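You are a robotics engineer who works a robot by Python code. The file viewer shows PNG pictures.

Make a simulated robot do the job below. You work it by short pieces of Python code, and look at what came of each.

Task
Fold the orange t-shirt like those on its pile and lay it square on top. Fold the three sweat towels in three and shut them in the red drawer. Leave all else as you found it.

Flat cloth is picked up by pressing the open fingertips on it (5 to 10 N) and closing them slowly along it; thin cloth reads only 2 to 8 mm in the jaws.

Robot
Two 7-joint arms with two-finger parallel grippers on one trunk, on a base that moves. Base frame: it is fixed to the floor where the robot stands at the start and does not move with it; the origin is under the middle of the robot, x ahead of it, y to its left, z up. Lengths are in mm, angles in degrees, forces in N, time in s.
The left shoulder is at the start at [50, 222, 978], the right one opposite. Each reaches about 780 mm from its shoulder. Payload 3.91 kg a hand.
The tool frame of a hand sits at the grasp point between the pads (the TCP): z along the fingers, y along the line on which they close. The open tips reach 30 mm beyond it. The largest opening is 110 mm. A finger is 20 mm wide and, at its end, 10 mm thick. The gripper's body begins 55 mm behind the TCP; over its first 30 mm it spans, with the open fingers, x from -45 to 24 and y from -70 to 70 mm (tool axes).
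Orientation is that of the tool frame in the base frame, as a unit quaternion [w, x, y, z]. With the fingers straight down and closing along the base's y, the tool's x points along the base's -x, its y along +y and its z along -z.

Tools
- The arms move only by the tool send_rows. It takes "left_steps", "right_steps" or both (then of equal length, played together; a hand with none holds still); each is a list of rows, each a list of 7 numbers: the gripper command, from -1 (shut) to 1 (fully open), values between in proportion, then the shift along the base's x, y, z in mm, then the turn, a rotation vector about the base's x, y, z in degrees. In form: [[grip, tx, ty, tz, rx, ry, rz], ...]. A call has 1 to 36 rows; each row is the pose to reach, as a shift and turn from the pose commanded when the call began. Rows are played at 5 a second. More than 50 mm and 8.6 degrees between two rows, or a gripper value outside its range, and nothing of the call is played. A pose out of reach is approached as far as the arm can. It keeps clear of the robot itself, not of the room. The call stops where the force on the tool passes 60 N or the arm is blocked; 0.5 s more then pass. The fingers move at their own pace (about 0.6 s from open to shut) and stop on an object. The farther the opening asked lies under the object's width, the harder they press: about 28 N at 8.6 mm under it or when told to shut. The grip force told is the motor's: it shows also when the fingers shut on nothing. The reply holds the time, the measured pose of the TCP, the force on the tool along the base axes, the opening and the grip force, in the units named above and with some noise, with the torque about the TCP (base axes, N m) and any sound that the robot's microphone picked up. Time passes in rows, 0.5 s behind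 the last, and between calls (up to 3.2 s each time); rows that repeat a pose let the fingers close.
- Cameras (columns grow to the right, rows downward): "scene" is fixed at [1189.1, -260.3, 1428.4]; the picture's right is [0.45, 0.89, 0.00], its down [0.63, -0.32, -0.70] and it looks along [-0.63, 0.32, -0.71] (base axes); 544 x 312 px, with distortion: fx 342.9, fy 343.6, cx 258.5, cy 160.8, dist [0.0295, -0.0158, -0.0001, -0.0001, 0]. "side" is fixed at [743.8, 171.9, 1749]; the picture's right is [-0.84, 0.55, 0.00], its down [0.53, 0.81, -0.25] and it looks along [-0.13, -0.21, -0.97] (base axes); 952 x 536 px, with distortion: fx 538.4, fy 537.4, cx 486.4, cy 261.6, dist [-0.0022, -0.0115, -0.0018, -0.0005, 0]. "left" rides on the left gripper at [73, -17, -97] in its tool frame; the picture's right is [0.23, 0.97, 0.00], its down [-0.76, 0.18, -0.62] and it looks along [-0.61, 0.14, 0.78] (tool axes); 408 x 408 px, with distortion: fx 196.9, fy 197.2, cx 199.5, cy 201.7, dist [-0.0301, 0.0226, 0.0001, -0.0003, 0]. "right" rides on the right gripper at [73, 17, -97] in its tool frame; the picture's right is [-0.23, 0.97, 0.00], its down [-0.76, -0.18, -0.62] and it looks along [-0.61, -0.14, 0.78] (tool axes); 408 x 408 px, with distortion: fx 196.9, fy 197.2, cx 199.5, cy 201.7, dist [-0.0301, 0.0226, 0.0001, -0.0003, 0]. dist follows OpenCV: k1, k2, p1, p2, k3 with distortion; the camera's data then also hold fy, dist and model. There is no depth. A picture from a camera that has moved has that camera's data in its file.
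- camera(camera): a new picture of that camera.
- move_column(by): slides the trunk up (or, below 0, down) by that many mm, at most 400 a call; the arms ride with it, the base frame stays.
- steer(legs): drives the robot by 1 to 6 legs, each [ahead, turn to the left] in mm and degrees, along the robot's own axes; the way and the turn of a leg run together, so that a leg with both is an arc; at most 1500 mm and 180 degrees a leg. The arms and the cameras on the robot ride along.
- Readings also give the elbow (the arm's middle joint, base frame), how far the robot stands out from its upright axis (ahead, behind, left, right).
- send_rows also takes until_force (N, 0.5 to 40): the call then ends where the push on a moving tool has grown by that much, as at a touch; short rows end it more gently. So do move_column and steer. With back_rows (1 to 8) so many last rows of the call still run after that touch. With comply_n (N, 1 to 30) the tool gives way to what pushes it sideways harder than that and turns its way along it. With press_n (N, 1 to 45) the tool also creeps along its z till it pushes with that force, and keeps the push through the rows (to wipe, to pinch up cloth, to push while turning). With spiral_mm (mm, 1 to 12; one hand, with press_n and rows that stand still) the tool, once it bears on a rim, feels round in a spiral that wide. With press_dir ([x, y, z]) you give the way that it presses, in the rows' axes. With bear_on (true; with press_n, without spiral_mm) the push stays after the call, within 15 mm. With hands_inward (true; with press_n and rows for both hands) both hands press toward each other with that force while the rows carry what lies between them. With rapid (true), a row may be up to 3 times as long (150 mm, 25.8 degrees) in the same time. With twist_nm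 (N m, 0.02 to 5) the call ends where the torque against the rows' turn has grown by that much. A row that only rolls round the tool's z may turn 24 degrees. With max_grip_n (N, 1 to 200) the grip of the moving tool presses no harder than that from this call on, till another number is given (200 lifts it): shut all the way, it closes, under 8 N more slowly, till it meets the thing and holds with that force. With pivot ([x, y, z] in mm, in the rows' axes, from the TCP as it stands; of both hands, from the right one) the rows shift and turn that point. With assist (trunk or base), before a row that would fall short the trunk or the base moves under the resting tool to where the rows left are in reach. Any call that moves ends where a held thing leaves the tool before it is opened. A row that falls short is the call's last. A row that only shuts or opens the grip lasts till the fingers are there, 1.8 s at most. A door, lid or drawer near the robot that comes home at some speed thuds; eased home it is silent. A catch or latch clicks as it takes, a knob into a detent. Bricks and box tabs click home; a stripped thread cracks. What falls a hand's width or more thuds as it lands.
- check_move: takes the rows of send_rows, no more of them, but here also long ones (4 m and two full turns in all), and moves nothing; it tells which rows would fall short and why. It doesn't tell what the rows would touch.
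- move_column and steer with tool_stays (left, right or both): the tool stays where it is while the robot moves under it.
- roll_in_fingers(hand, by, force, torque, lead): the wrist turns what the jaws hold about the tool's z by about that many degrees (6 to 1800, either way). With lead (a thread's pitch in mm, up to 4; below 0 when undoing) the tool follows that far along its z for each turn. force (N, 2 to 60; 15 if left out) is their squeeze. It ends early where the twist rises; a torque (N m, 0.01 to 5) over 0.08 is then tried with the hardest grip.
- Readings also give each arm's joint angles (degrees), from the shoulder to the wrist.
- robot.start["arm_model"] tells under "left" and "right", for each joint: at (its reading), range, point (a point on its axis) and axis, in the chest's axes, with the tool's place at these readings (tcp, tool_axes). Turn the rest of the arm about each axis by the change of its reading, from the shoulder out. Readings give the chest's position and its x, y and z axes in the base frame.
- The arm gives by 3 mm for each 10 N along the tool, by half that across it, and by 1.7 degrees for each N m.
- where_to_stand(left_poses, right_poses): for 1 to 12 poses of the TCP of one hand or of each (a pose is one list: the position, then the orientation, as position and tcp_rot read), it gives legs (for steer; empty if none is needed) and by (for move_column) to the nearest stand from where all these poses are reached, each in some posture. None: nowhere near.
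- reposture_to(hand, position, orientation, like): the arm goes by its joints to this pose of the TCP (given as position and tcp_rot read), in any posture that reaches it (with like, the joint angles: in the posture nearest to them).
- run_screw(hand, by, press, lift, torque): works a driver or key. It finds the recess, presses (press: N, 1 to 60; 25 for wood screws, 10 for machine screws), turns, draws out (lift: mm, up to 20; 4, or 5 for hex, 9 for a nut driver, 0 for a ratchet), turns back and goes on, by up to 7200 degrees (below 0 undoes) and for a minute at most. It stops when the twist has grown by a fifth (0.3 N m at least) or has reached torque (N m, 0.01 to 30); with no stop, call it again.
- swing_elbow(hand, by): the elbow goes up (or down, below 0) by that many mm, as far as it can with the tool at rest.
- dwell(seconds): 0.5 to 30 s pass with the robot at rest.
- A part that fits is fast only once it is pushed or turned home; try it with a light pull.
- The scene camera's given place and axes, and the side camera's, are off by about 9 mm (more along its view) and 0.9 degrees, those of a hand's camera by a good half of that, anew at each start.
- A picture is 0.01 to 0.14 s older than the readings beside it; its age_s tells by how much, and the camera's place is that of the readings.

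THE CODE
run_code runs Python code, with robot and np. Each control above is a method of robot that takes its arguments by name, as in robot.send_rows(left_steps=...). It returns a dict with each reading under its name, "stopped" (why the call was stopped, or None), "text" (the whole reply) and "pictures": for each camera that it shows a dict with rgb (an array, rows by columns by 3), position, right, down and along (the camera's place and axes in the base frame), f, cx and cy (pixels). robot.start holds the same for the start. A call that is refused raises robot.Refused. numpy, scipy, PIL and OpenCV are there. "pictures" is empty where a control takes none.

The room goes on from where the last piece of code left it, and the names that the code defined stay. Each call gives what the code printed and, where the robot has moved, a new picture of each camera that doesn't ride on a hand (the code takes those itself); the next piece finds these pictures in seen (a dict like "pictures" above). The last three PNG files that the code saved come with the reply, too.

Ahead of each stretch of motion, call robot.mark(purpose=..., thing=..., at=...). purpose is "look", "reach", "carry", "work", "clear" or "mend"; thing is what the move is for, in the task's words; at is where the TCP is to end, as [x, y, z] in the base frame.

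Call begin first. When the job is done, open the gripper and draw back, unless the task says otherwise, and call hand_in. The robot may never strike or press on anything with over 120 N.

Request:
begin()

```text
The code runs in /workdir/runs/start0.
t: 0.0
left_position: [370.6, 159.6, 956.1]
left_tcp_rot: [-0.001, -0.001, 1.0, 0.0]
left_force: [0.0, 0.0, 0.0]
left_moment: [0.0, 0.0, 0.0]
left_finger_gap: 110.0
left_grip_force: 0.0
left_joint angles: [123.5, 43.8, -97.2, 110.3, -61.7, 96.9, -113.3]
left_elbow: [242.0, 414.0, 1102.0]
right_position: [304.6, -153.8, 1042.1]
right_tcp_rot: [0.001, 0.001, 1.0, 0.002]
right_force: [0.0, 0.0, 0.0]
right_moment: [0.0, 0.0, 0.0]
right_finger_gap: 110.0
right_grip_force: 0.1
right_joint angles: [150.4, 41.6, -108.9, 110.7, -41.2, 97.3, -115.1]
right_elbow: [172.0, -405.0, 1179.0]
trunk travel left (down, up): [-220.0, 262.0]
robot x, y, heading: [0.6, -0.1, 0.0]
stands out: [420.0, 290.0, 480.0, 470.0]
chest position: [0.0, 0.0, 978.1]
chest axes: [[1.0, 0.0, 0.0], [0.0, 1.0, 0.0], [0.0, 0.0, 1.0]]
at 0 s; pictures: scene, side
```

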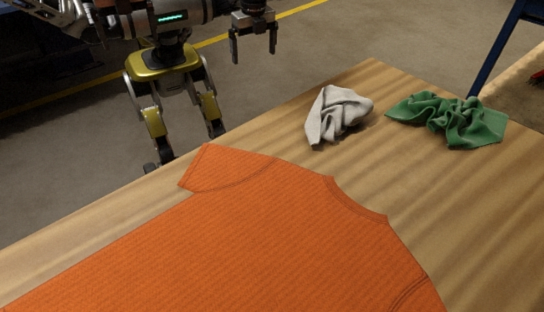

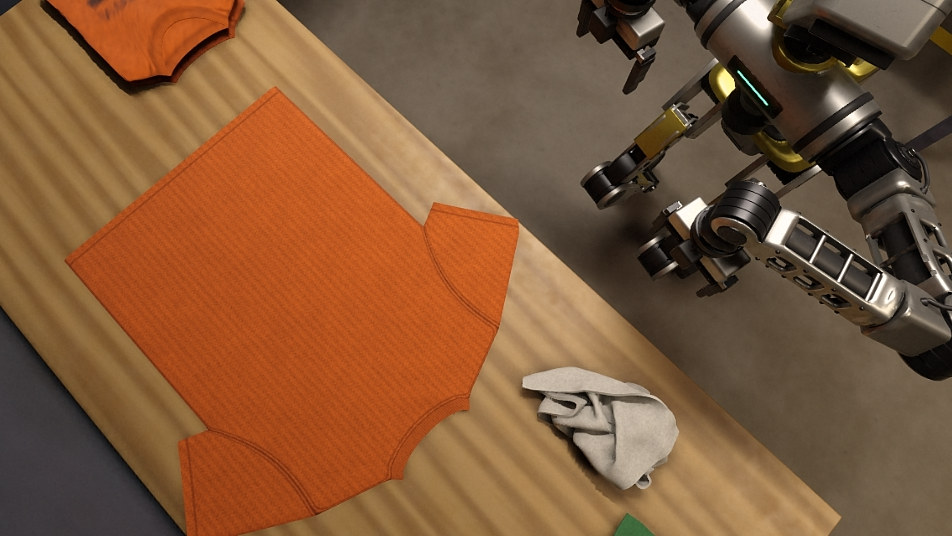

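```python
import cv2, json
from PIL import Image
print(robot.start.keys())
print(robot.start['arm_model'])
pics={}
for c in ['scene','side','left','right']:
    r=robot.camera(camera=c)
    p=r['pictures'][c]
    pics[c]=p
    print(c,{k:v for k,v in p.items() if k!='rgb'})
def save(rgb,name,s=2):
    im=Image.fromarray(np.asarray(rgb).astype(np.uint8))
    im=im.resize((int(im.width*s),int(im.height*s)),Image.LANCZOS)
    im.save(name)
save(pics['left']['rgb'],'left.png');save(pics['right']['rgb'],'right.png');save(pics['scene']['rgb'],'scene.png',3)
```

```text
dict_keys(['stopped', 'text', 't', 'left_position', 'left_tcp_rot', 'left_force', 'left_moment', 'left_finger_gap', 'left_grip_force', 'left_joint angles', 'left_elbow', 'right_position', 'right_tcp_rot', 'right_force', 'right_moment', 'right_finger_gap', 'right_grip_force', 'right_joint angles', 'right_elbow', 'trunk travel left (down, up)', 'robot x, y, heading', 'stands out', 'chest position', 'chest axes', 'pictures', 'arm_model'])
{'left': {'at': [123.55, 43.84, -97.21, 110.28, -61.7, 96.9, -113.27], 'range': [[-66.0, 170.0], [-23.0, 147.0], [-147.0, 147.0], [2.0, 144.0], [-164.0, 164.0], [-115.0, 115.0], [-172.0, 172.0]], 'point': [[50.0, 157.8, 0.0], [50.0, 222.2, 0.0], [103.7, 284.1, 35.6], [241.7, 414.1, 124.1], [293.8, 338.1, 144.6], [370.9, 159.6, 168.0], [370.8, 159.6, 113.0]], 'axis': [[0.0, -1.0, 0.0], [-0.5526, 0.0, 0.8334], [-0.6011, -0.6926, -0.3986], [0.4758, 0.0906, -0.8749], [-0.394, 0.9113, -0.1199], [0.918, 0.3967, -0.0015], [0.0015, 0.0004, 1.0]], 'slides': [False, False, False, False, False, False, False], 'tcp': [370.6, 159.6, -22.0], 'tool_axes': [[-1.0, -0.0017, 0.0015], [-0.0017, 1.0, -0.0004], [-0.0015, -0.0004, -1.0]]}, 'right': {'at': [150.43, 41.55, -108.88, 110.72, -41.2, 97.29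, -115.14], 'range': [[-66.0, 170.0], [-23.0, 147.0], [-147.0, 147.0], [2.0, 144.0], [-164.0, 164.0], [-115.0, 115.0], [-172.0, 172.0]], 'point': [[50.0, -157.8, 0.0], [50.0, -222.2, 0.0], [83.0, -281.5, 58.1], [171.7, -405.5, 201.4], [221.7, -330.2, 228.4], [304.5, -154.6, 254.0], [304.5, -154.3, 199.0]], 'axis': [[0.0, -1.0, 0.0], [0.8697, 0.0, -0.4935], [0.3693, -0.6633, 0.6508], [-0.717, 0.2422, 0.6537], [0.4223, 0.8969, 0.1309], [-0.9048, 0.4259, 0.0009], [0.0009, 0.0041, -1.0]], 'slides': [False, False, False, False, False, False, False], 'tcp': [304.6, -153.8, 64.0], 'tool_axes': [[-1.0, 0.0012, -0.0009], [0.0012, 1.0, 0.0041], [0.0009, 0.0041, -1.0]]}}
scene {'position': array([1189.1, -260.3, 1428.4]), 'right': array([0.4549, 0.8905, 0.    ]), 'down': array([ 0.6323, -0.323 , -0.7041]), 'along': array([-0.6271,  0.3203, -0.7101]), 'f': 342.9, 'cx': 258.5, 'cy': 160.8, 'fy': 343.6, 'dist': array([ 0.0295, -0.0158, -0.0001, -0.0001,  0.    ]), 'model': 'radial', 'age_s': 0.031}
side {'position': array([ 743.8,  171.9, 1749. ]), 'right': array([-0.8382,  0.5453,  0.    ]), 'down': array([ 0.5286,  0.8125, -0.2459]), 'along': array([-0.1341, -0.2061, -0.9693]), 'f': 538.4, 'cx': 486.4, 'cy': 261.6, 'fy': 537.4, 'dist': array([-0.0022, -0.0115, -0.0018, -0.0005,  0.    ]), 'model': 'radial', 'age_s': 0.039}
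left {'position': array([ 298.5,  143.3, 1053.5]), 'right': array([-2.284e-01,  9.736e-01, -1.000e-04]), 'down': array([0.7618, 0.1788, 0.6227]), 'along': array([ 0.6062,  0.1421, -0.7825]), 'f': 196.9, 'cx': 199.5, 'cy': 201.7, 'fy': 197.2, 'dist': array([-0.0301,  0.0226,  0.0001, -0.0003,  0.    ]), 'model': 'radial', 'age_s': 0.037}
right {'position': array([ 231.3, -136.3, 1138.4]), 'right': array([0.229 , 0.9735, 0.0045]), 'down': array([ 0.7602, -0.1817,  0.6237]), 'along': array([ 0.6079, -0.1395, -0.7817]), 'f': 196.9, 'cx': 199.5, 'cy': 201.7, 'fy': 197.2, 'dist': array([-0.0301,  0.0226,  0.0001, -0.0003,  0.    ]), 'model': 'radial', 'age_s': 0.044}
at 0 s; pictures: left.png, right.png, scene.png
```

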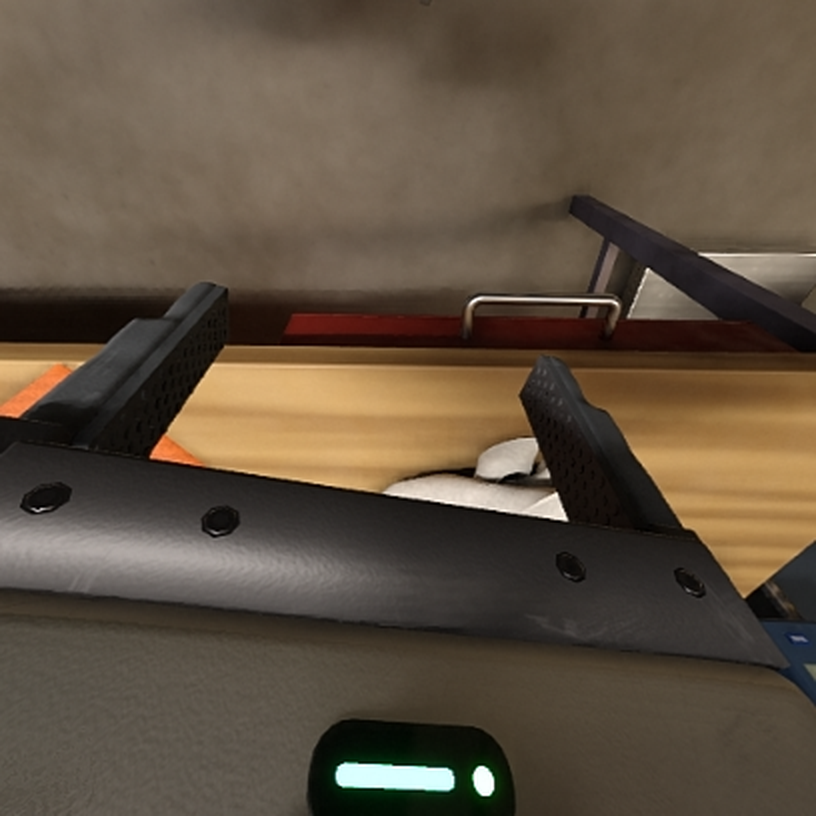

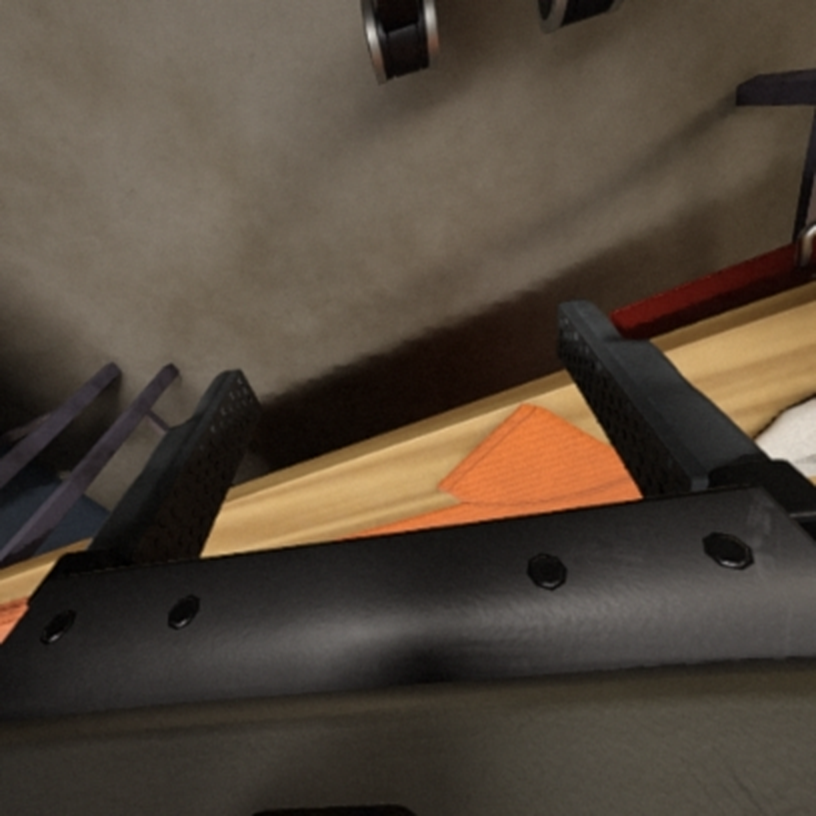

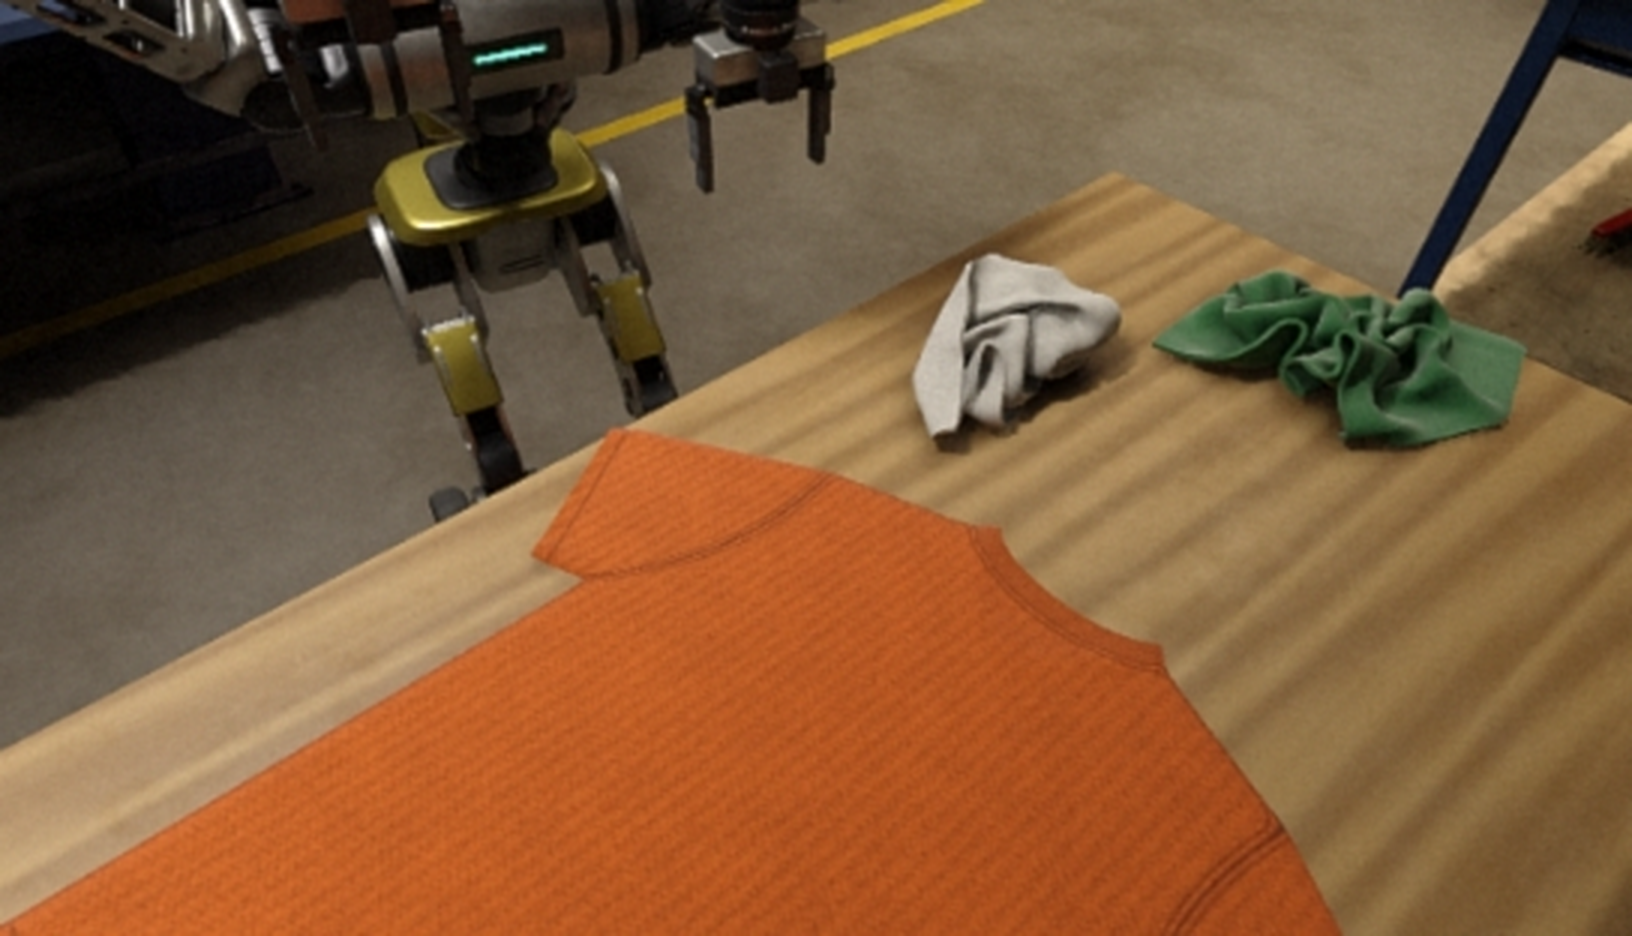

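```python
def K(p): return np.array([[p['f'],0,p['cx']],[0,p.get('fy',p['f']),p['cy']],[0,0,1.]])
def Rm(p): return np.array([p['right'],p['down'],p['along']],float)
def ray(p,u,v):
    n=cv2.undistortPoints(np.array([[[u,v]]],float),K(p),np.array(p['dist'],float))[0,0]
    d=Rm(p).T@np.array([n[0],n[1],1.]); return np.array(p['position'],float),d/np.linalg.norm(d)
def onz(p,u,v,z):
    o,d=ray(p,u,v); return o+d*(z-o[2])/d[2]
def proj(p,X):
    X=np.atleast_2d(np.array(X,float)); c=(X-np.array(p['position']))@Rm(p).T
    uv,_=cv2.projectPoints(c,np.zeros(3),np.zeros(3),K(p),np.array(p['dist'],float)); return uv[:,0]
def tri(obs):
    A=np.zeros((3,3));b=np.zeros(3);rs=[]
    for p,u,v in obs:
        o,d=ray(p,u,v);M=np.eye(3)-np.outer(d,d);A+=M;b+=M@o;rs.append((o,M))
    X=np.linalg.solve(A,b); return X,[round(float(np.linalg.norm(M@(X-o))),1) for o,M in rs]
np.set_printoptions(precision=1,suppress=True)
S=pics['scene'];D=pics['side'];L=pics['left'];R=pics['right']
print(tri([(S,612/3-.33,429/3-.33),(D,519,219),(R,524/2,404/2)]))
print(tri([(S,531/3-.33,554/3-.33),(D,434,202),(R,440/2,486/2)]))
print(tri([(S,1001/3-.33,528/3-.33),(D,468,410)]))
print(tri([(S,1162/3-.33,646/3-.33),(D,402,479)]))
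print(tri([(S,1114/3-.33,172/3-.33),(D,841,518)]))
print(tri([(S,834/3-.33,474/3-.33),(D,498,328)]))
save(D['rgb'],'side.png',2)
Image.fromarray(D['rgb'][:130,20:300]).resize((1400,650),Image.LANCZOS).save('pile.png')
```

```text
(array([517. , -69.7, 808.8]), [11.4, 6.6, 5.4])
(array([ 630. , -180.6,  810.4]), [10.5, 5.2, 5.9])
(array([775. , 165.7, 807.4]), [8.5, 8.5])
(array([924.1, 200. , 809.2]), [7.9, 7.9])
(array([355.5, 640.4, 801.5]), [12.4, 12.4])
(array([656.4,  76.6, 804.2]), [8.4, 8.4])
at 0 s; pictures: side.png, pile.png
```

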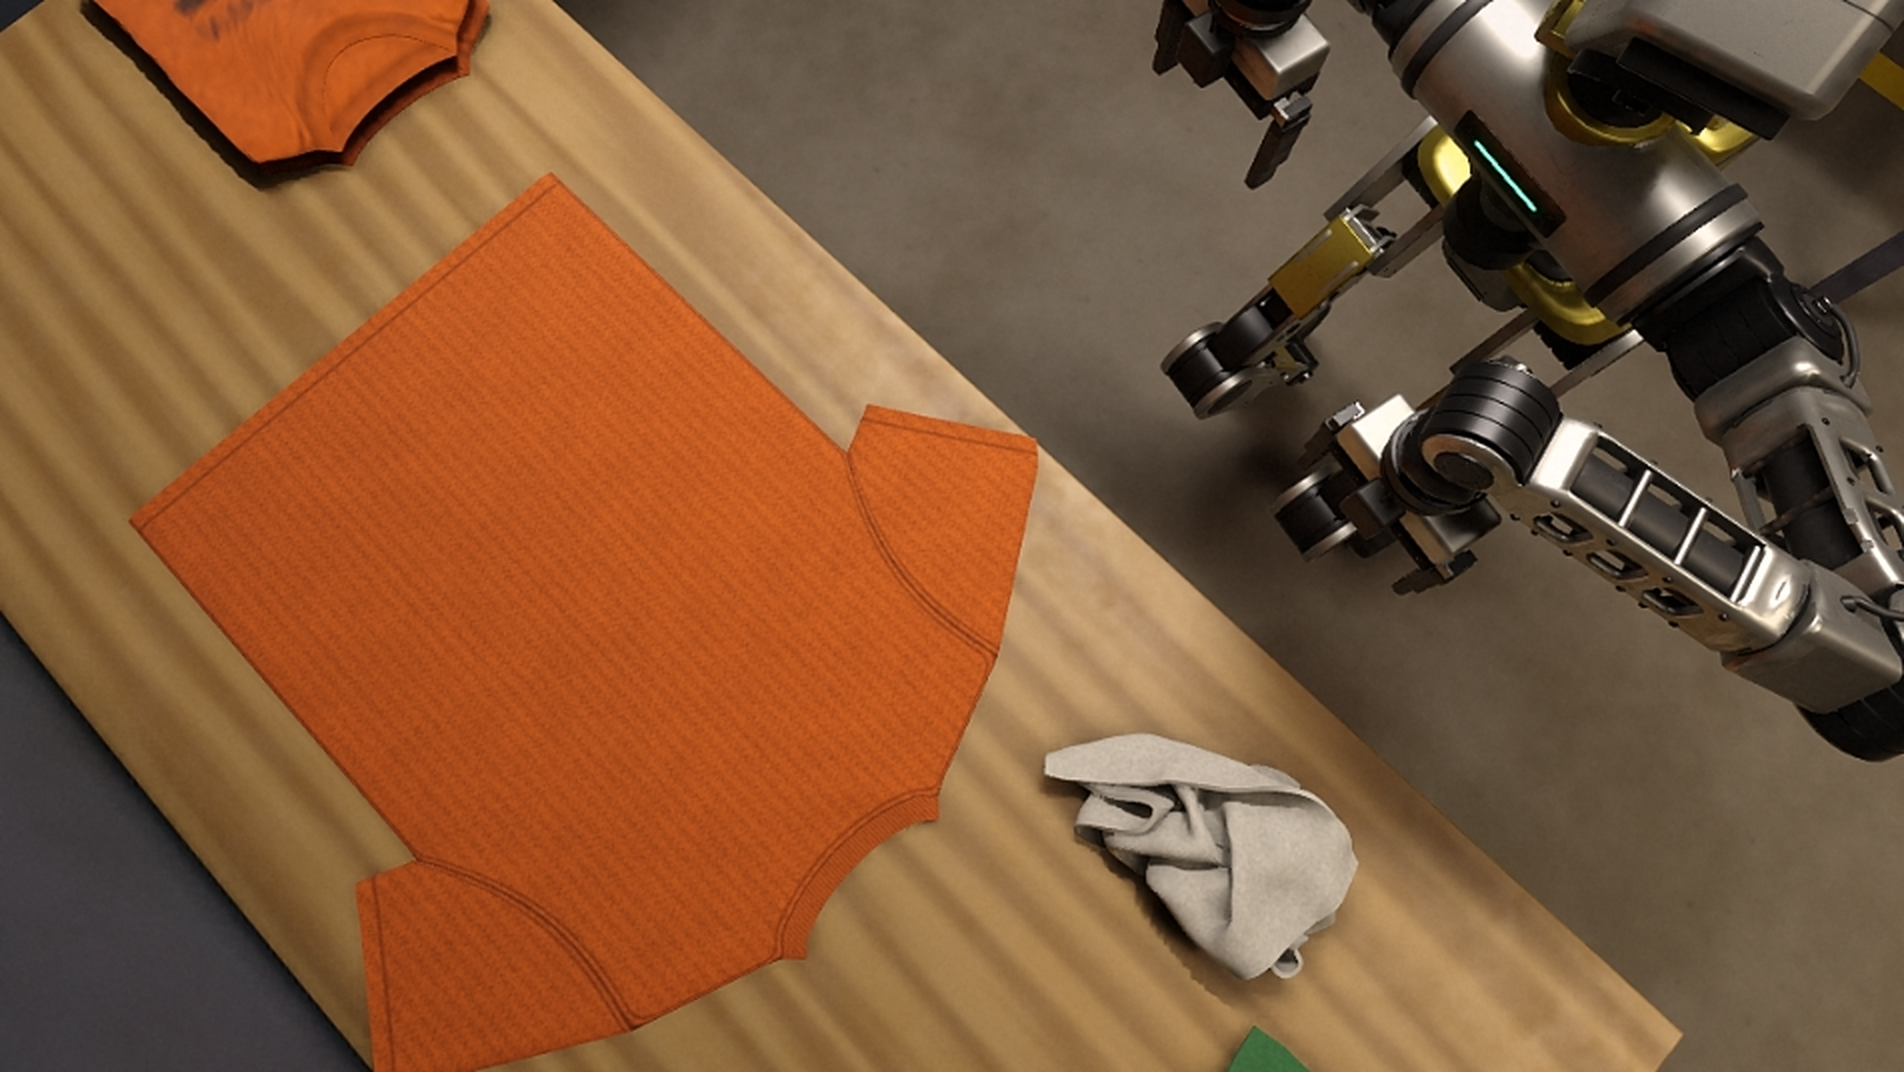

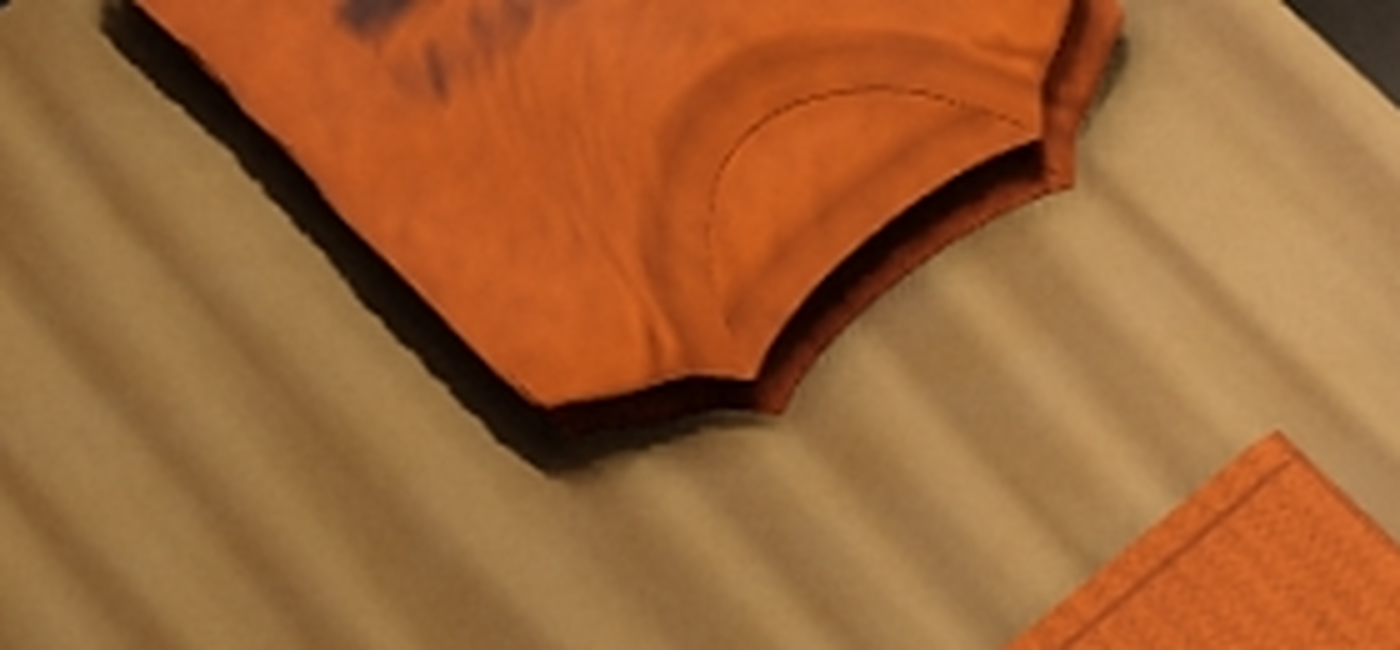

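```python
def ortho(p,z,xr,yr,s=1.0,ang=0,org=(0,0),grid=100):
    # top view: up = +x', left = +y'
    xs=np.arange(xr[1],xr[0],-1/s); ys=np.arange(yr[1],yr[0],-1/s)
    X,Y=np.meshgrid(xs,ys,indexing='ij')
    a=np.radians(ang)
    P=np.stack([org[0]+X*np.cos(a)-Y*np.sin(a),org[1]+X*np.sin(a)+Y*np.cos(a),np.full_like(X,z)],-1).reshape(-1,3)
    c=(P-np.array(p['position']))@Rm(p).T
    zz=np.maximum(c[:,2],1e-3)
    x=c[:,0]/zz;y=c[:,1]/zz;r2=x*x+y*y;k1,k2,p1,p2,k3=p['dist']
    rad=1+k1*r2+k2*r2**2+k3*r2**3
    xd=x*rad+2*p1*x*y+p2*(r2+2*x*x);yd=y*rad+p1*(r2+2*y*y)+2*p2*x*y
    u=p['f']*xd+p['cx'];v=p.get('fy',p['f'])*yd+p['cy']
    bad=(c[:,2]<1)|(r2>2.6);u[bad]=-10;v[bad]=-10
    im=cv2.remap(np.asarray(p['rgb']).astype(np.uint8),u.reshape(X.shape).astype(np.float32),v.reshape(X.shape).astype(np.float32),cv2.INTER_CUBIC)
    im=np.ascontiguousarray(im)
    if grid:
        ov=im.copy()
        for gx in range(int(np.ceil(xr[0]/grid))*grid,int(xr[1])+1,grid):
            r=int(round((xr[1]-gx)*s));cv2.line(ov,(0,r),(im.shape[1],r),(0,255,255),1)
        for gy in range(int(np.ceil(yr[0]/grid))*grid,int(yr[1])+1,grid):
            cc=int(round((yr[1]-gy)*s));cv2.line(ov,(cc,0),(cc,im.shape[0]),(0,255,255),1)
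        im=cv2.addWeighted(ov,0.35,im,0.65,0)
        for gx in range(int(np.ceil(xr[0]/grid))*grid,int(xr[1])+1,grid):
            r=int(round((xr[1]-gx)*s));cv2.putText(im,str(gx),(2,r-2),0,0.45,(255,255,255),1)
        for gy in range(int(np.ceil(yr[0]/grid))*grid,int(yr[1])+1,grid):
            cc=int(round((yr[1]-gy)*s));cv2.putText(im,str(gy),(cc+2,12),0,0.45,(255,255,255),1)
    return im
save(ortho(D,805,(200,1500),(-1200,900),0.8),'o_side.png',1)
save(ortho(S,805,(200,1500),(-1200,900),0.8),'o_scene.png',1)
for n,(u,v) in dict(hemN=(276,86),hemF=(65,261),pitN=(424,226),slN1=(434,202),slN2=(519,219),shN=(498,328),colN=(468,410),colF=(402,479),shF=(317,514),pitF=(208,429),slF1=(178,441),te1=(277,0),te2=(841,518),tf1=(0,305),tf2=(184,535)).items():
    print(n,onz(D,u,v,805))
```

```text
hemN [ 765.9 -554.5  805. ]
hemF [1255.1 -446.4  805. ]
pitN [ 672.5 -148.1  805. ]
slN1 [ 632.4 -178.   805. ]
slN2 [518.5 -64.1 805. ]
shN [661.8  83.3 805. ]
colN [780.9 171.9 805. ]
colF [931.  205.4 805. ]
shF [1074.1  176.4  805. ]
pitF [1164.2  -39.6  805. ]
slF1 [1215.2  -49.4  805. ]
te1 [ 671.4 -731.6  805. ]
te2 [365.2 648.  805. ]
tf1 [1386.5 -434.4  805. ]
tf2 [1270.1   88.   805. ]
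at 0 s; pictures: o_side.png, o_scene.png
```

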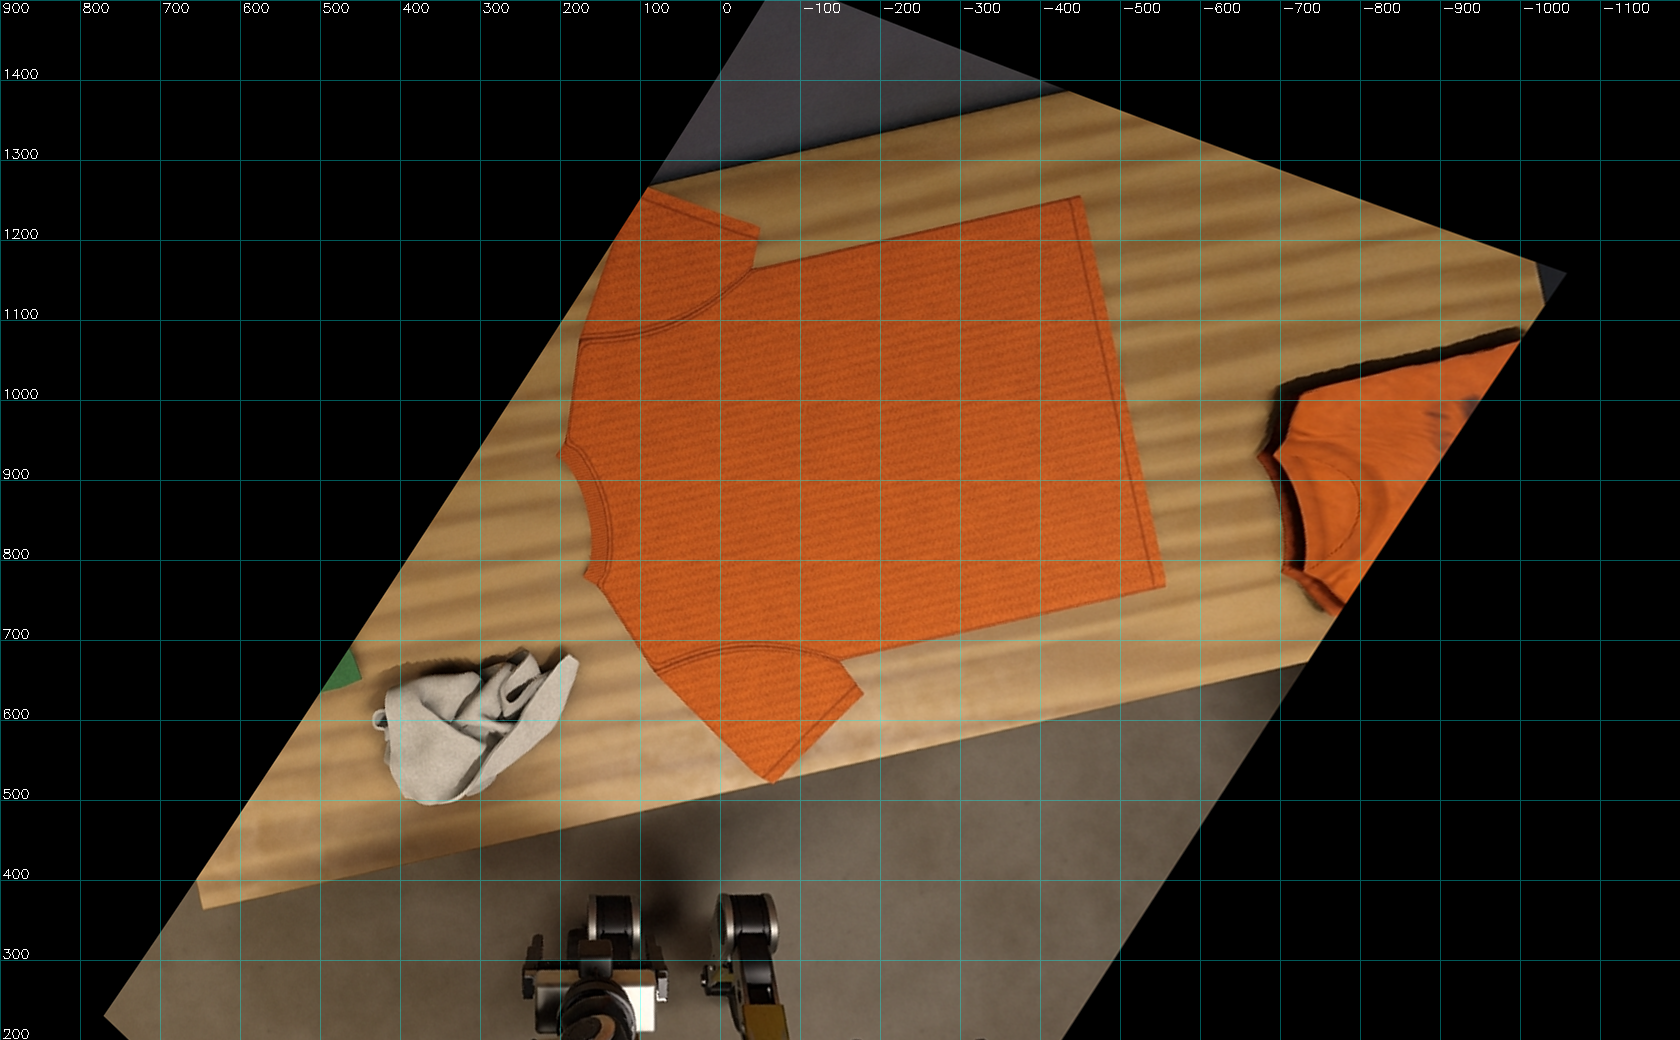

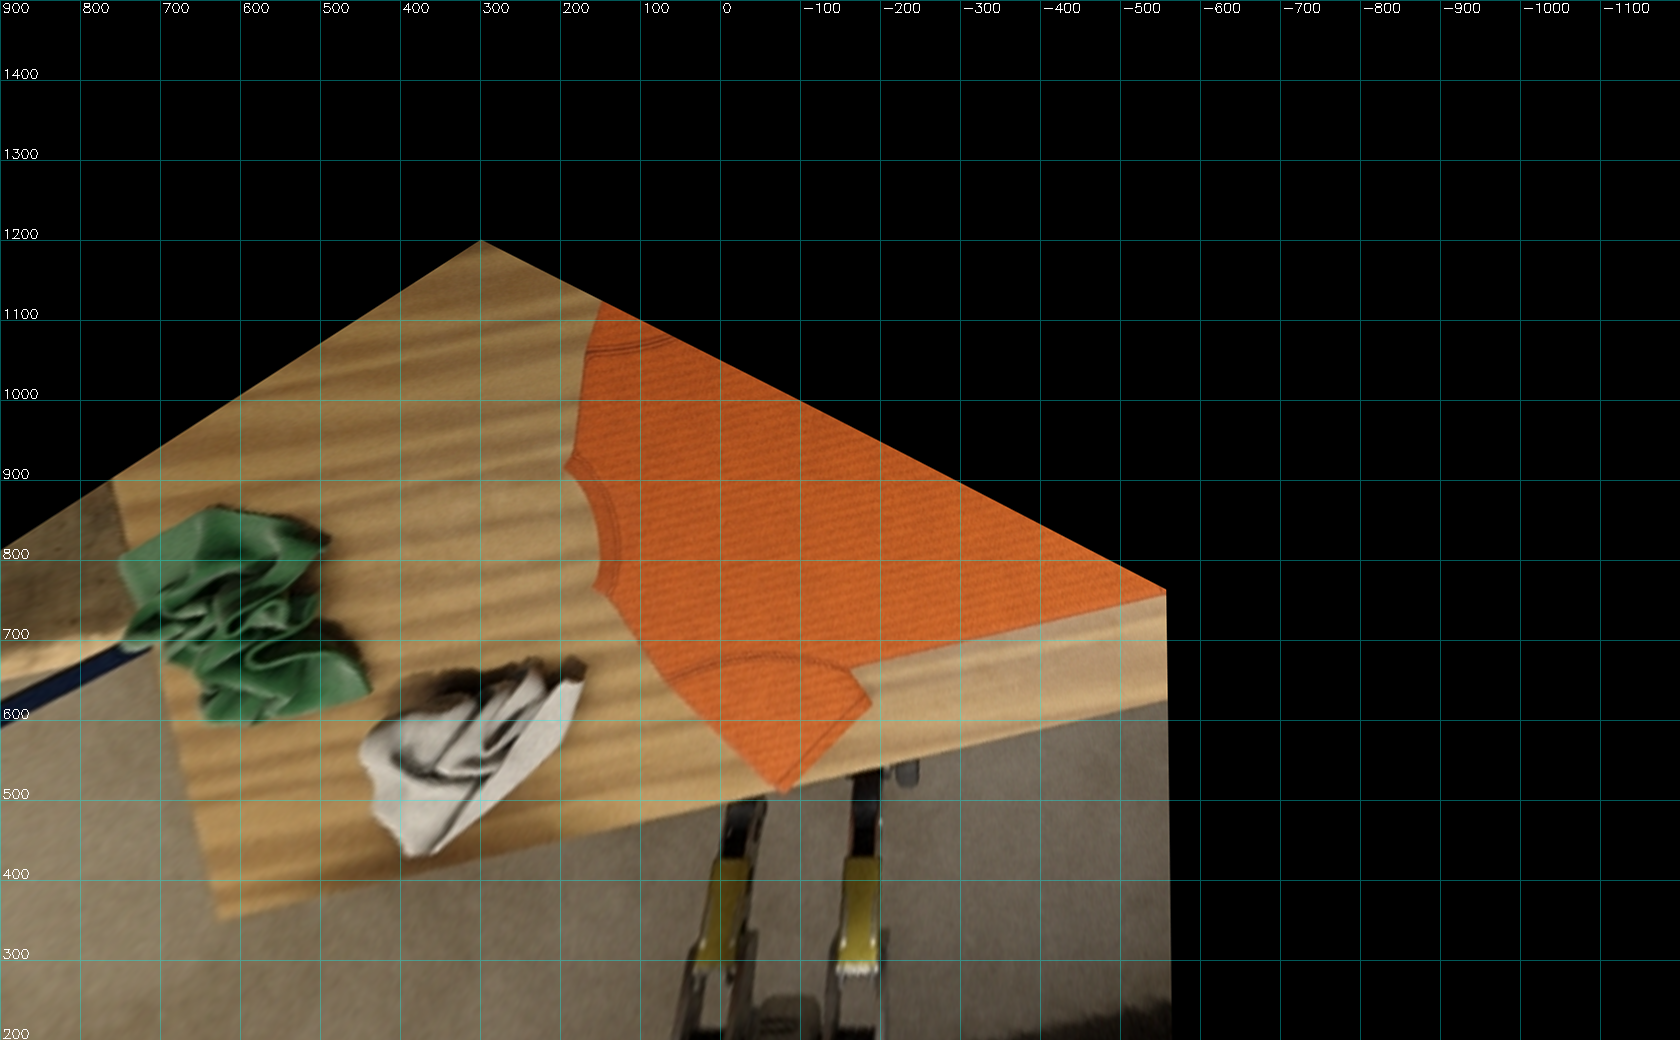

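```python
TA=12.5
ca,sa=np.cos(np.radians(TA)),np.sin(np.radians(TA))
RT=np.array([[ca,-sa,0],[sa,ca,0],[0,0,1]])
def W(p): return RT@np.array(p,float)
def T(p): return RT.T@np.array(p,float)
print('led',tri([(S,170,17.5),(D,752,88)]))
print('wheelR',onz(D,605,187,100),'wheelL',onz(D,657,258,100))
print(tri([(S,165,157),(D,603,187)]))
# pelvis front in scene, assuming y=0
for nm,(u,v) in dict(pf=(166,72),pf2=(172,92),waist=(170,58),corner=(138,80)).items():
    o,d=ray(S,u,v); print(nm,o+d*(0-o[1])/d[1], o+d*(-90-o[1])/d[1])
Image.fromarray(S['rgb'][:190,90:290]).resize((1000,950),Image.LANCZOS).save('a.png')
Image.fromarray(D['rgb'][:300,560:952]).resize((1176,900),Image.LANCZOS).save('b.png')
# drawer handle
print('handle L cam')
for (u,v) in [(470/2,300/2),(618/2,302/2),(292/2,315/2),(284/2,337/2),(466/2,335/2),(610/2,335/2)]:
    print([T(onz(L,u,v,z)) for z in (650,700,750)])
print(tri([(L,466/2,335/2),(R,806/2,262/2)]), T(tri([(L,466/2,335/2),(R,806/2,262/2)])[0]))
print(T(tri([(L,292/2,315/2),(R,612/2,313/2)])[0]),tri([(L,292/2,315/2),(R,612/2,313/2)])[1])
print('leg foot',T(onz(L,572/2,205/2,0)),T(onz(R,738/2,90/2,0)), T(onz(R,113/2,368/2,0)),T(onz(R,172/2,368/2,0)))
```

```text
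led (array([110.1,  -9.9, 973.7]), [9.4, 9.4])
wheelR [  52.5 -178.4  100. ] wheelL [ 56.5 106.3 100. ]
(array([ 203.1, -126.5,  491.4]), [31.3, 31.3])
pf [-257.1    0.   589.9] [242.9 -90.  879.8]
pf2 [-215.4    0.   506.5] [270.2 -90.  825.3]
waist [-104.     0.   734.5] [343.1 -90.  974.4]
corner [-1689.4     0.   -252. ] [-694.1  -90.   329. ]
handle L cam
[array([499.2, 154.5, 650. ]), array([477.3, 144.7, 700. ]), array([455.4, 134.9, 750. ])]
[array([498.9, 317.2, 650. ]), array([477. , 287.2, 700. ]), array([455.1, 257.3, 750. ])]
[array([519.3, -41.6, 650. ]), array([494.9, -27.1, 700. ]), array([470.5, -12.6, 750. ])]
[array([547. , -55.2, 650. ]), array([519.2, -39. , 700. ]), array([491.4, -22.8, 750. ])]
[array([541.9, 155.2, 650. ]), array([514.7, 145.3, 700. ]), array([487.5, 135.4, 750. ])]
[array([539.3, 322.4, 650. ]), array([512.5, 291.8, 700. ]), array([485.6, 261.2, 750. ])]
(array([459.8, 243.6, 731.2]), [3.5, 3.5]) [501.6 138.3 731.2]
[506.9 -33.5 682.9] [3.4, 3.4]
leg foot [533.2 503.1   0. ] [535.  513.6   0. ] [  441.6 -1396.6     0. ] [  531.5 -1212.1     0. ]
at 0 s; pictures: a.png, b.png
```

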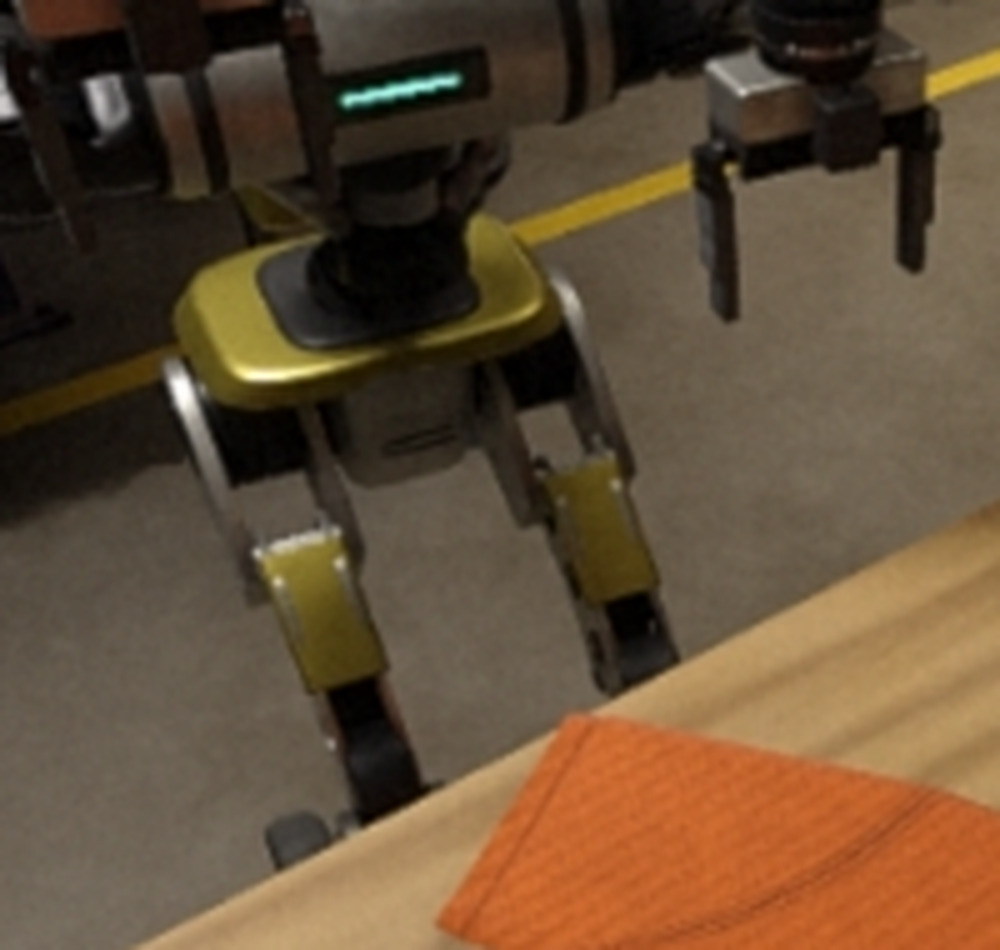

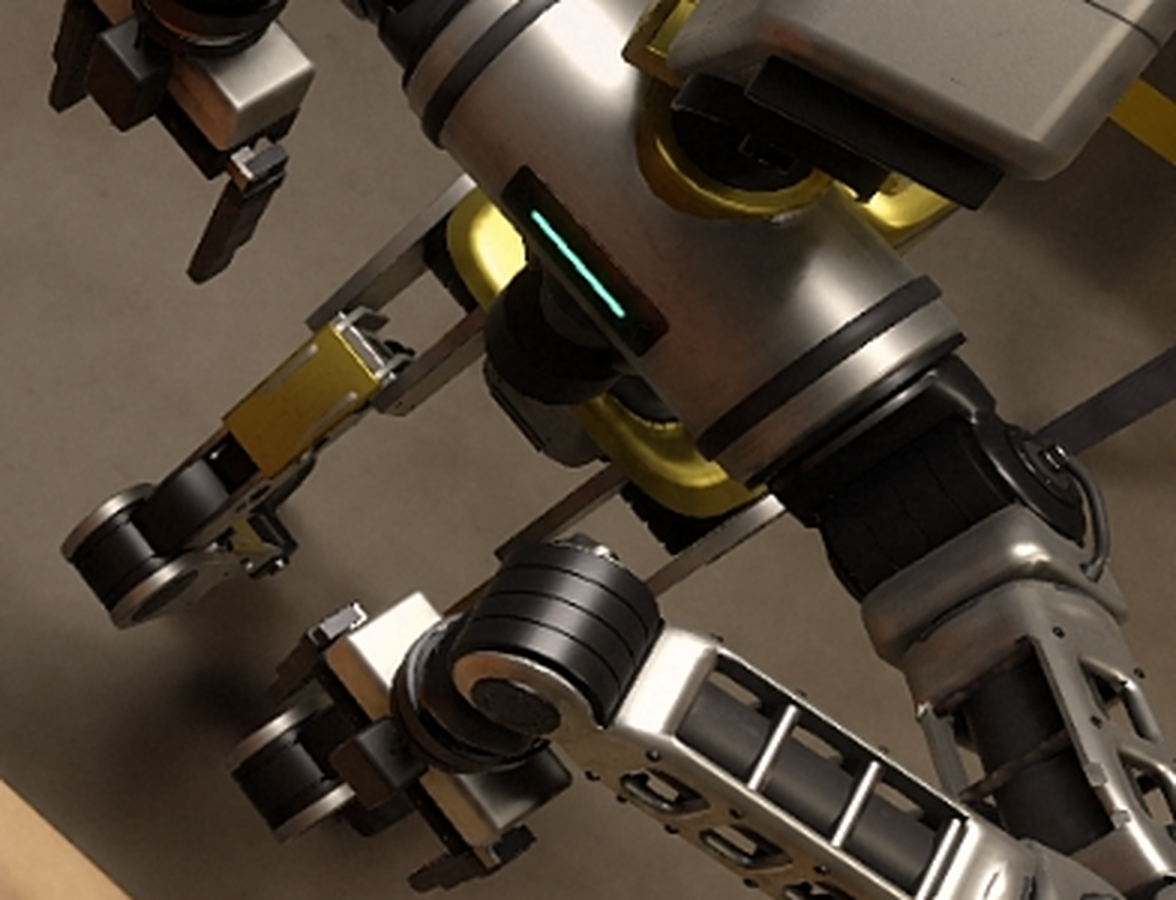

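```python
def sa_(x,y): return (S,90+x/5-.4,y/5-.4)
def sb_(x,y): return (D,560+x/3-.33,y/3-.33)
for a,b in [((258,553),(335,315)),((340,535),(378,390)),((385,670),(268,478)),((310,692),(222,420)),((420,440),(530,435)),((730,318),(412,885)),((200,370),(450,230))]:
    print(tri([sa_(*a),sb_(*b)]))
# knee along the ray with y=-130
o,d=ray(D,605,187)
for z in (100,200,300,400,500): print(onz(D,605,187,z),onz(D,657,258,z))
from scipy.spatial.transform import Rotation as Rot
def q2R(q): return Rot.from_quat([q[1],q[2],q[3],q[0]])
def R2q(r):
    q=r.as_quat(); return [float(q[3]),float(q[0]),float(q[1]),float(q[2])]
R0=Rot.from_matrix(np.diag([-1.,1,-1]))
def ori(yaw=0,pitch=0,roll=0):
    # table frame; pitch>0: fingers point away from the robot; roll>0: fingers point to the left; yaw spins about the tool axis first
    return Rot.from_euler('z',TA,degrees=True)*Rot.from_euler('x',roll,degrees=True)*Rot.from_euler('y',-pitch,degrees=True)*Rot.from_euler('z',yaw,degrees=True)*R0
print(ori(0,30).as_matrix()[:,2])
r=robot.where_to_stand(left_poses=[list(W([600,-100,835]))+R2q(ori()),list(W([900,-100,835]))+R2q(ori())],right_poses=[list(W([640,-690,835]))+R2q(ori()),list(W([860,-690,835]))+R2q(ori())])
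print(r['text'])
```

```text
(array([  -3.9, -165.4,  594.3]), [9.0, 9.0])
(array([  5.6, -98.1, 594.2]), [12.9, 12.9])
(array([  82.2, -101.3,  512.7]), [11.3, 11.3])
(array([  84.8, -163.1,  516. ]), [10.6, 10.6])
(array([-58.4,  -3.2, 616.2]), [17.5, 17.5])
(array([330.3, 168.7, 877.2]), [62.8, 62.8])
(array([ -39.8, -151.2,  728.1]), [24.7, 24.7])
[  52.5 -178.4  100. ] [ 56.5 106.3 100. ]
[  94.4 -157.1  200. ] [ 98.1 110.3 200. ]
[ 136.3 -135.9  300. ] [139.8 114.3 300. ]
[ 178.3 -114.6  400. ] [181.5 118.3 400. ]
[220.2 -93.4 500. ] [223.2 122.2 500. ]
[ 0.5  0.1 -0.9]
legs: [[0.0, -26.6], [503.1, 0.0], [0.0, 41.6]]
by: -100.0
at 0 s; pictures: scene, side
```

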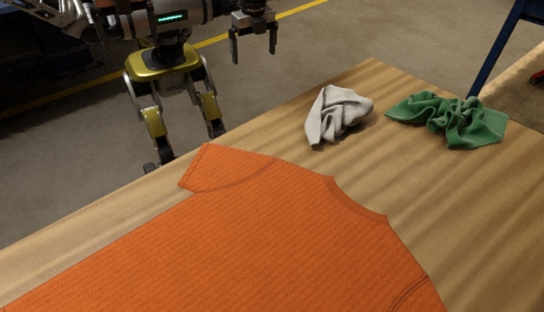

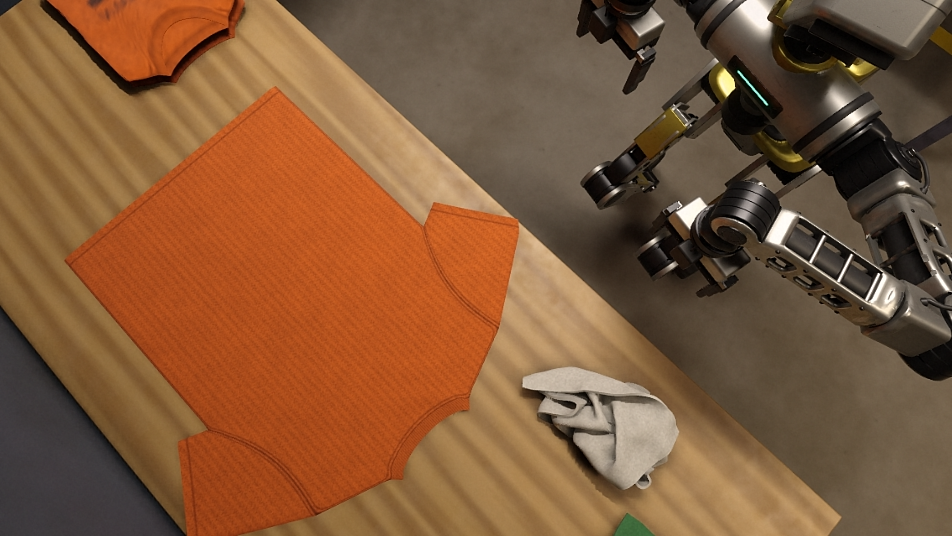

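```python
for uv in [(0,117),(120,73),(200,45),(320,2),(0,138),(60,95),(100,65)]: print(uv,T(onz(S,*uv,0)))
print('side things',T(onz(D,940,35,0)),T(onz(D,935,125,0)))
# pile points in the side picture (pile.png is 5x, origin 20,0)
pp=dict(tipF=(755,378),tipN=(1042,138),corF=(545,408),edgeF=(135,0),lowF=(780,413),lowN=(1073,186),lowCorN=(1122,20),shadowF=(555,475))
for z in (820,835,850):
    print(z,{k:T(onz(D,20+u/5-.4,v/5-.4,z))[:2].round(0).tolist() for k,(u,v) in pp.items()})
import inspect
print([m for m in dir(robot) if not m.startswith('_')])
```

```text
(0, 117) [-1392.3  -670.      0. ]
(120, 73) [-1416.4   170.8     0. ]
(200, 45) [-1412.6   903.3     0. ]
(320, 2) [-1409.9  2419.4     0. ]
(0, 138) [-1161.4  -718.7     0. ]
(60, 95) [-1403.6  -283.8     0. ]
(100, 65) [-1630.7    98.     -0. ]
side things [-1392.5   305.8     0. ] [-1051.4   498.5     0. ]
820 {'tipF': [759.0, -862.0], 'tipN': [612.0, -867.0], 'corF': [825.0, -910.0], 'edgeF': [831.0, -1190.0], 'lowF': [762.0, -842.0], 'lowN': [617.0, -840.0], 'lowCorN': [554.0, -887.0], 'shadowF': [840.0, -884.0]}
835 {'tipF': [759.0, -848.0], 'tipN': [614.0, -853.0], 'corF': [824.0, -896.0], 'edgeF': [830.0, -1170.0], 'lowF': [762.0, -829.0], 'lowN': [619.0, -827.0], 'lowCorN': [557.0, -873.0], 'shadowF': [839.0, -869.0]}
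850 {'tipF': [759.0, -834.0], 'tipN': [617.0, -839.0], 'corF': [823.0, -881.0], 'edgeF': [829.0, -1151.0], 'lowF': [762.0, -815.0], 'lowN': [622.0, -813.0], 'lowCorN': [561.0, -858.0], 'shadowF': [837.0, -855.0]}
['Refused', 'start']
at 0 s; pictures: none, as the robot has not moved
```

```python
from scipy.optimize import least_squares
from scipy.interpolate import PchipInterpolator
ST=dict(robot.start)
def upd(r):
    global ST
    ST={**ST,**r}; return r
def brief(r=None):
    r=r or ST
    s=f"t={r.get('t')} stopped={r.get('stopped')}"
    for h in ('left','right'):
        if h+'_position' in r:
            s+=f"\n {h}: T={T(r[h+'_position'])} F={T(r[h+'_force'])} gap={r[h+'_finger_gap']} gf={r[h+'_grip_force']} q={np.round(r[h+'_joint angles']).astype(int).tolist()} elb={T(r[h+'_elbow']).round(0)}"
    b=r['robot x, y, heading']; s+=f"\n base T={T([b[0],b[1],0])[:2]} hd={b[2]-TA:.1f} chest z={r['chest position'][2]} out={r['stands out']}"
    print(s)
def sim_legs(x,y,h,legs):
    for a,t in legs:
        h0=np.radians(h);tt=np.radians(t)
        if abs(tt)<1e-6: x+=a*np.cos(h0);y+=a*np.sin(h0)
        else: x+=a/tt*(np.sin(h0+tt)-np.sin(h0));y+=a/tt*(np.cos(h0)-np.cos(h0+tt))
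        h+=t
    return np.array([x,y,h])
def baseT():
    b=ST['robot x, y, heading'];p=T([b[0],b[1],0]);return np.array([p[0],p[1],b[2]-TA])
def plan3(goal,a1,a3,guess):
    b=baseT()
    f=lambda v: sim_legs(*b,[[a1,v[0]],[v[1],0],[a3,v[2]]])-np.array(goal)
    v=least_squares(f,guess).x
    return [[a1,float(v[0])],[float(v[1]),0],[a3,float(v[2])]]
legs=plan3([120,-440,0],40,40,[-62,400,75]);print(legs)
robot.mark(purpose='reach',thing='orange t-shirt',at=W([480,-280,956]).tolist())
r=upd(robot.steer(legs=legs));brief();print(r['text'])
def cam(c):
    r=robot.camera(camera=c); upd({k:v for k,v in r.items() if k!='pictures'}); return r['pictures'][c]
L1=cam('left');R1=cam('right');S1=cam('scene');D1=cam('side')
save(np.hstack([L1['rgb'],R1['rgb']]),'hands.png',2)
```

```text
[[40, -67.95115897825434], [394.13881244488346, 0], [40, 80.45115897825434]]
t=9.1 stopped=None
 left: T=[ 488.5 -281.5  956.1] F=[2.2 0.7 0.4] gap=110.0 gf=0.0 q=[124, 44, -97, 110, -62, 97, -113] elb=[ 363.  -26. 1102.]
 right: T=[ 419.9 -594.4 1041.8] F=[-0.   1.2 -0.3] gap=110.0 gf=0.0 q=[150, 42, -109, 111, -41, 97, -115] elb=[ 285. -845. 1179.]
 base T=[ 115.9 -441.5] hd=-0.4 chest z=978.1 out=[420.0, 290.0, 480.0, 470.0]
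t: 9.1
left_position: [537.9, -169.1, 956.1]
left_tcp_rot: [-0.001, -0.105, 0.995, 0.0]
left_force: [2.0, 1.2, 0.4]
left_moment: [0.01, 0.41, 0.16]
left_finger_gap: 110.0
left_grip_force: 0.0
left_joint angles: [123.5, 43.9, -97.1, 110.4, -61.7, 97.0, -113.2]
left_elbow: [360.0, 53.0, 1102.0]
right_position: [538.6, -489.4, 1041.8]
right_tcp_rot: [0.001, -0.104, 0.995, 0.002]
right_force: [-0.3, 1.2, -0.3]
right_moment: [-0.35, -0.16, 0.06]
right_finger_gap: 110.0
right_grip_force: 0.0
right_joint angles: [150.3, 41.6, -108.8, 110.8, -41.3, 97.3, -115.1]
right_elbow: [461.0, -763.0, 1179.0]
trunk travel left (down, up): [-220.0, 262.0]
robot x, y, heading: [208.7, -406.0, 12.1]
stands out: [420.0, 290.0, 480.0, 470.0]
chest position: [208.6, -401.8, 978.1]
chest axes: [[0.9784, 0.2066, 0.0], [-0.2066, 0.9784, -0.0001], [0.0, 0.0001, 1.0]]
at 9 s; pictures: scene, side, hands.png
```

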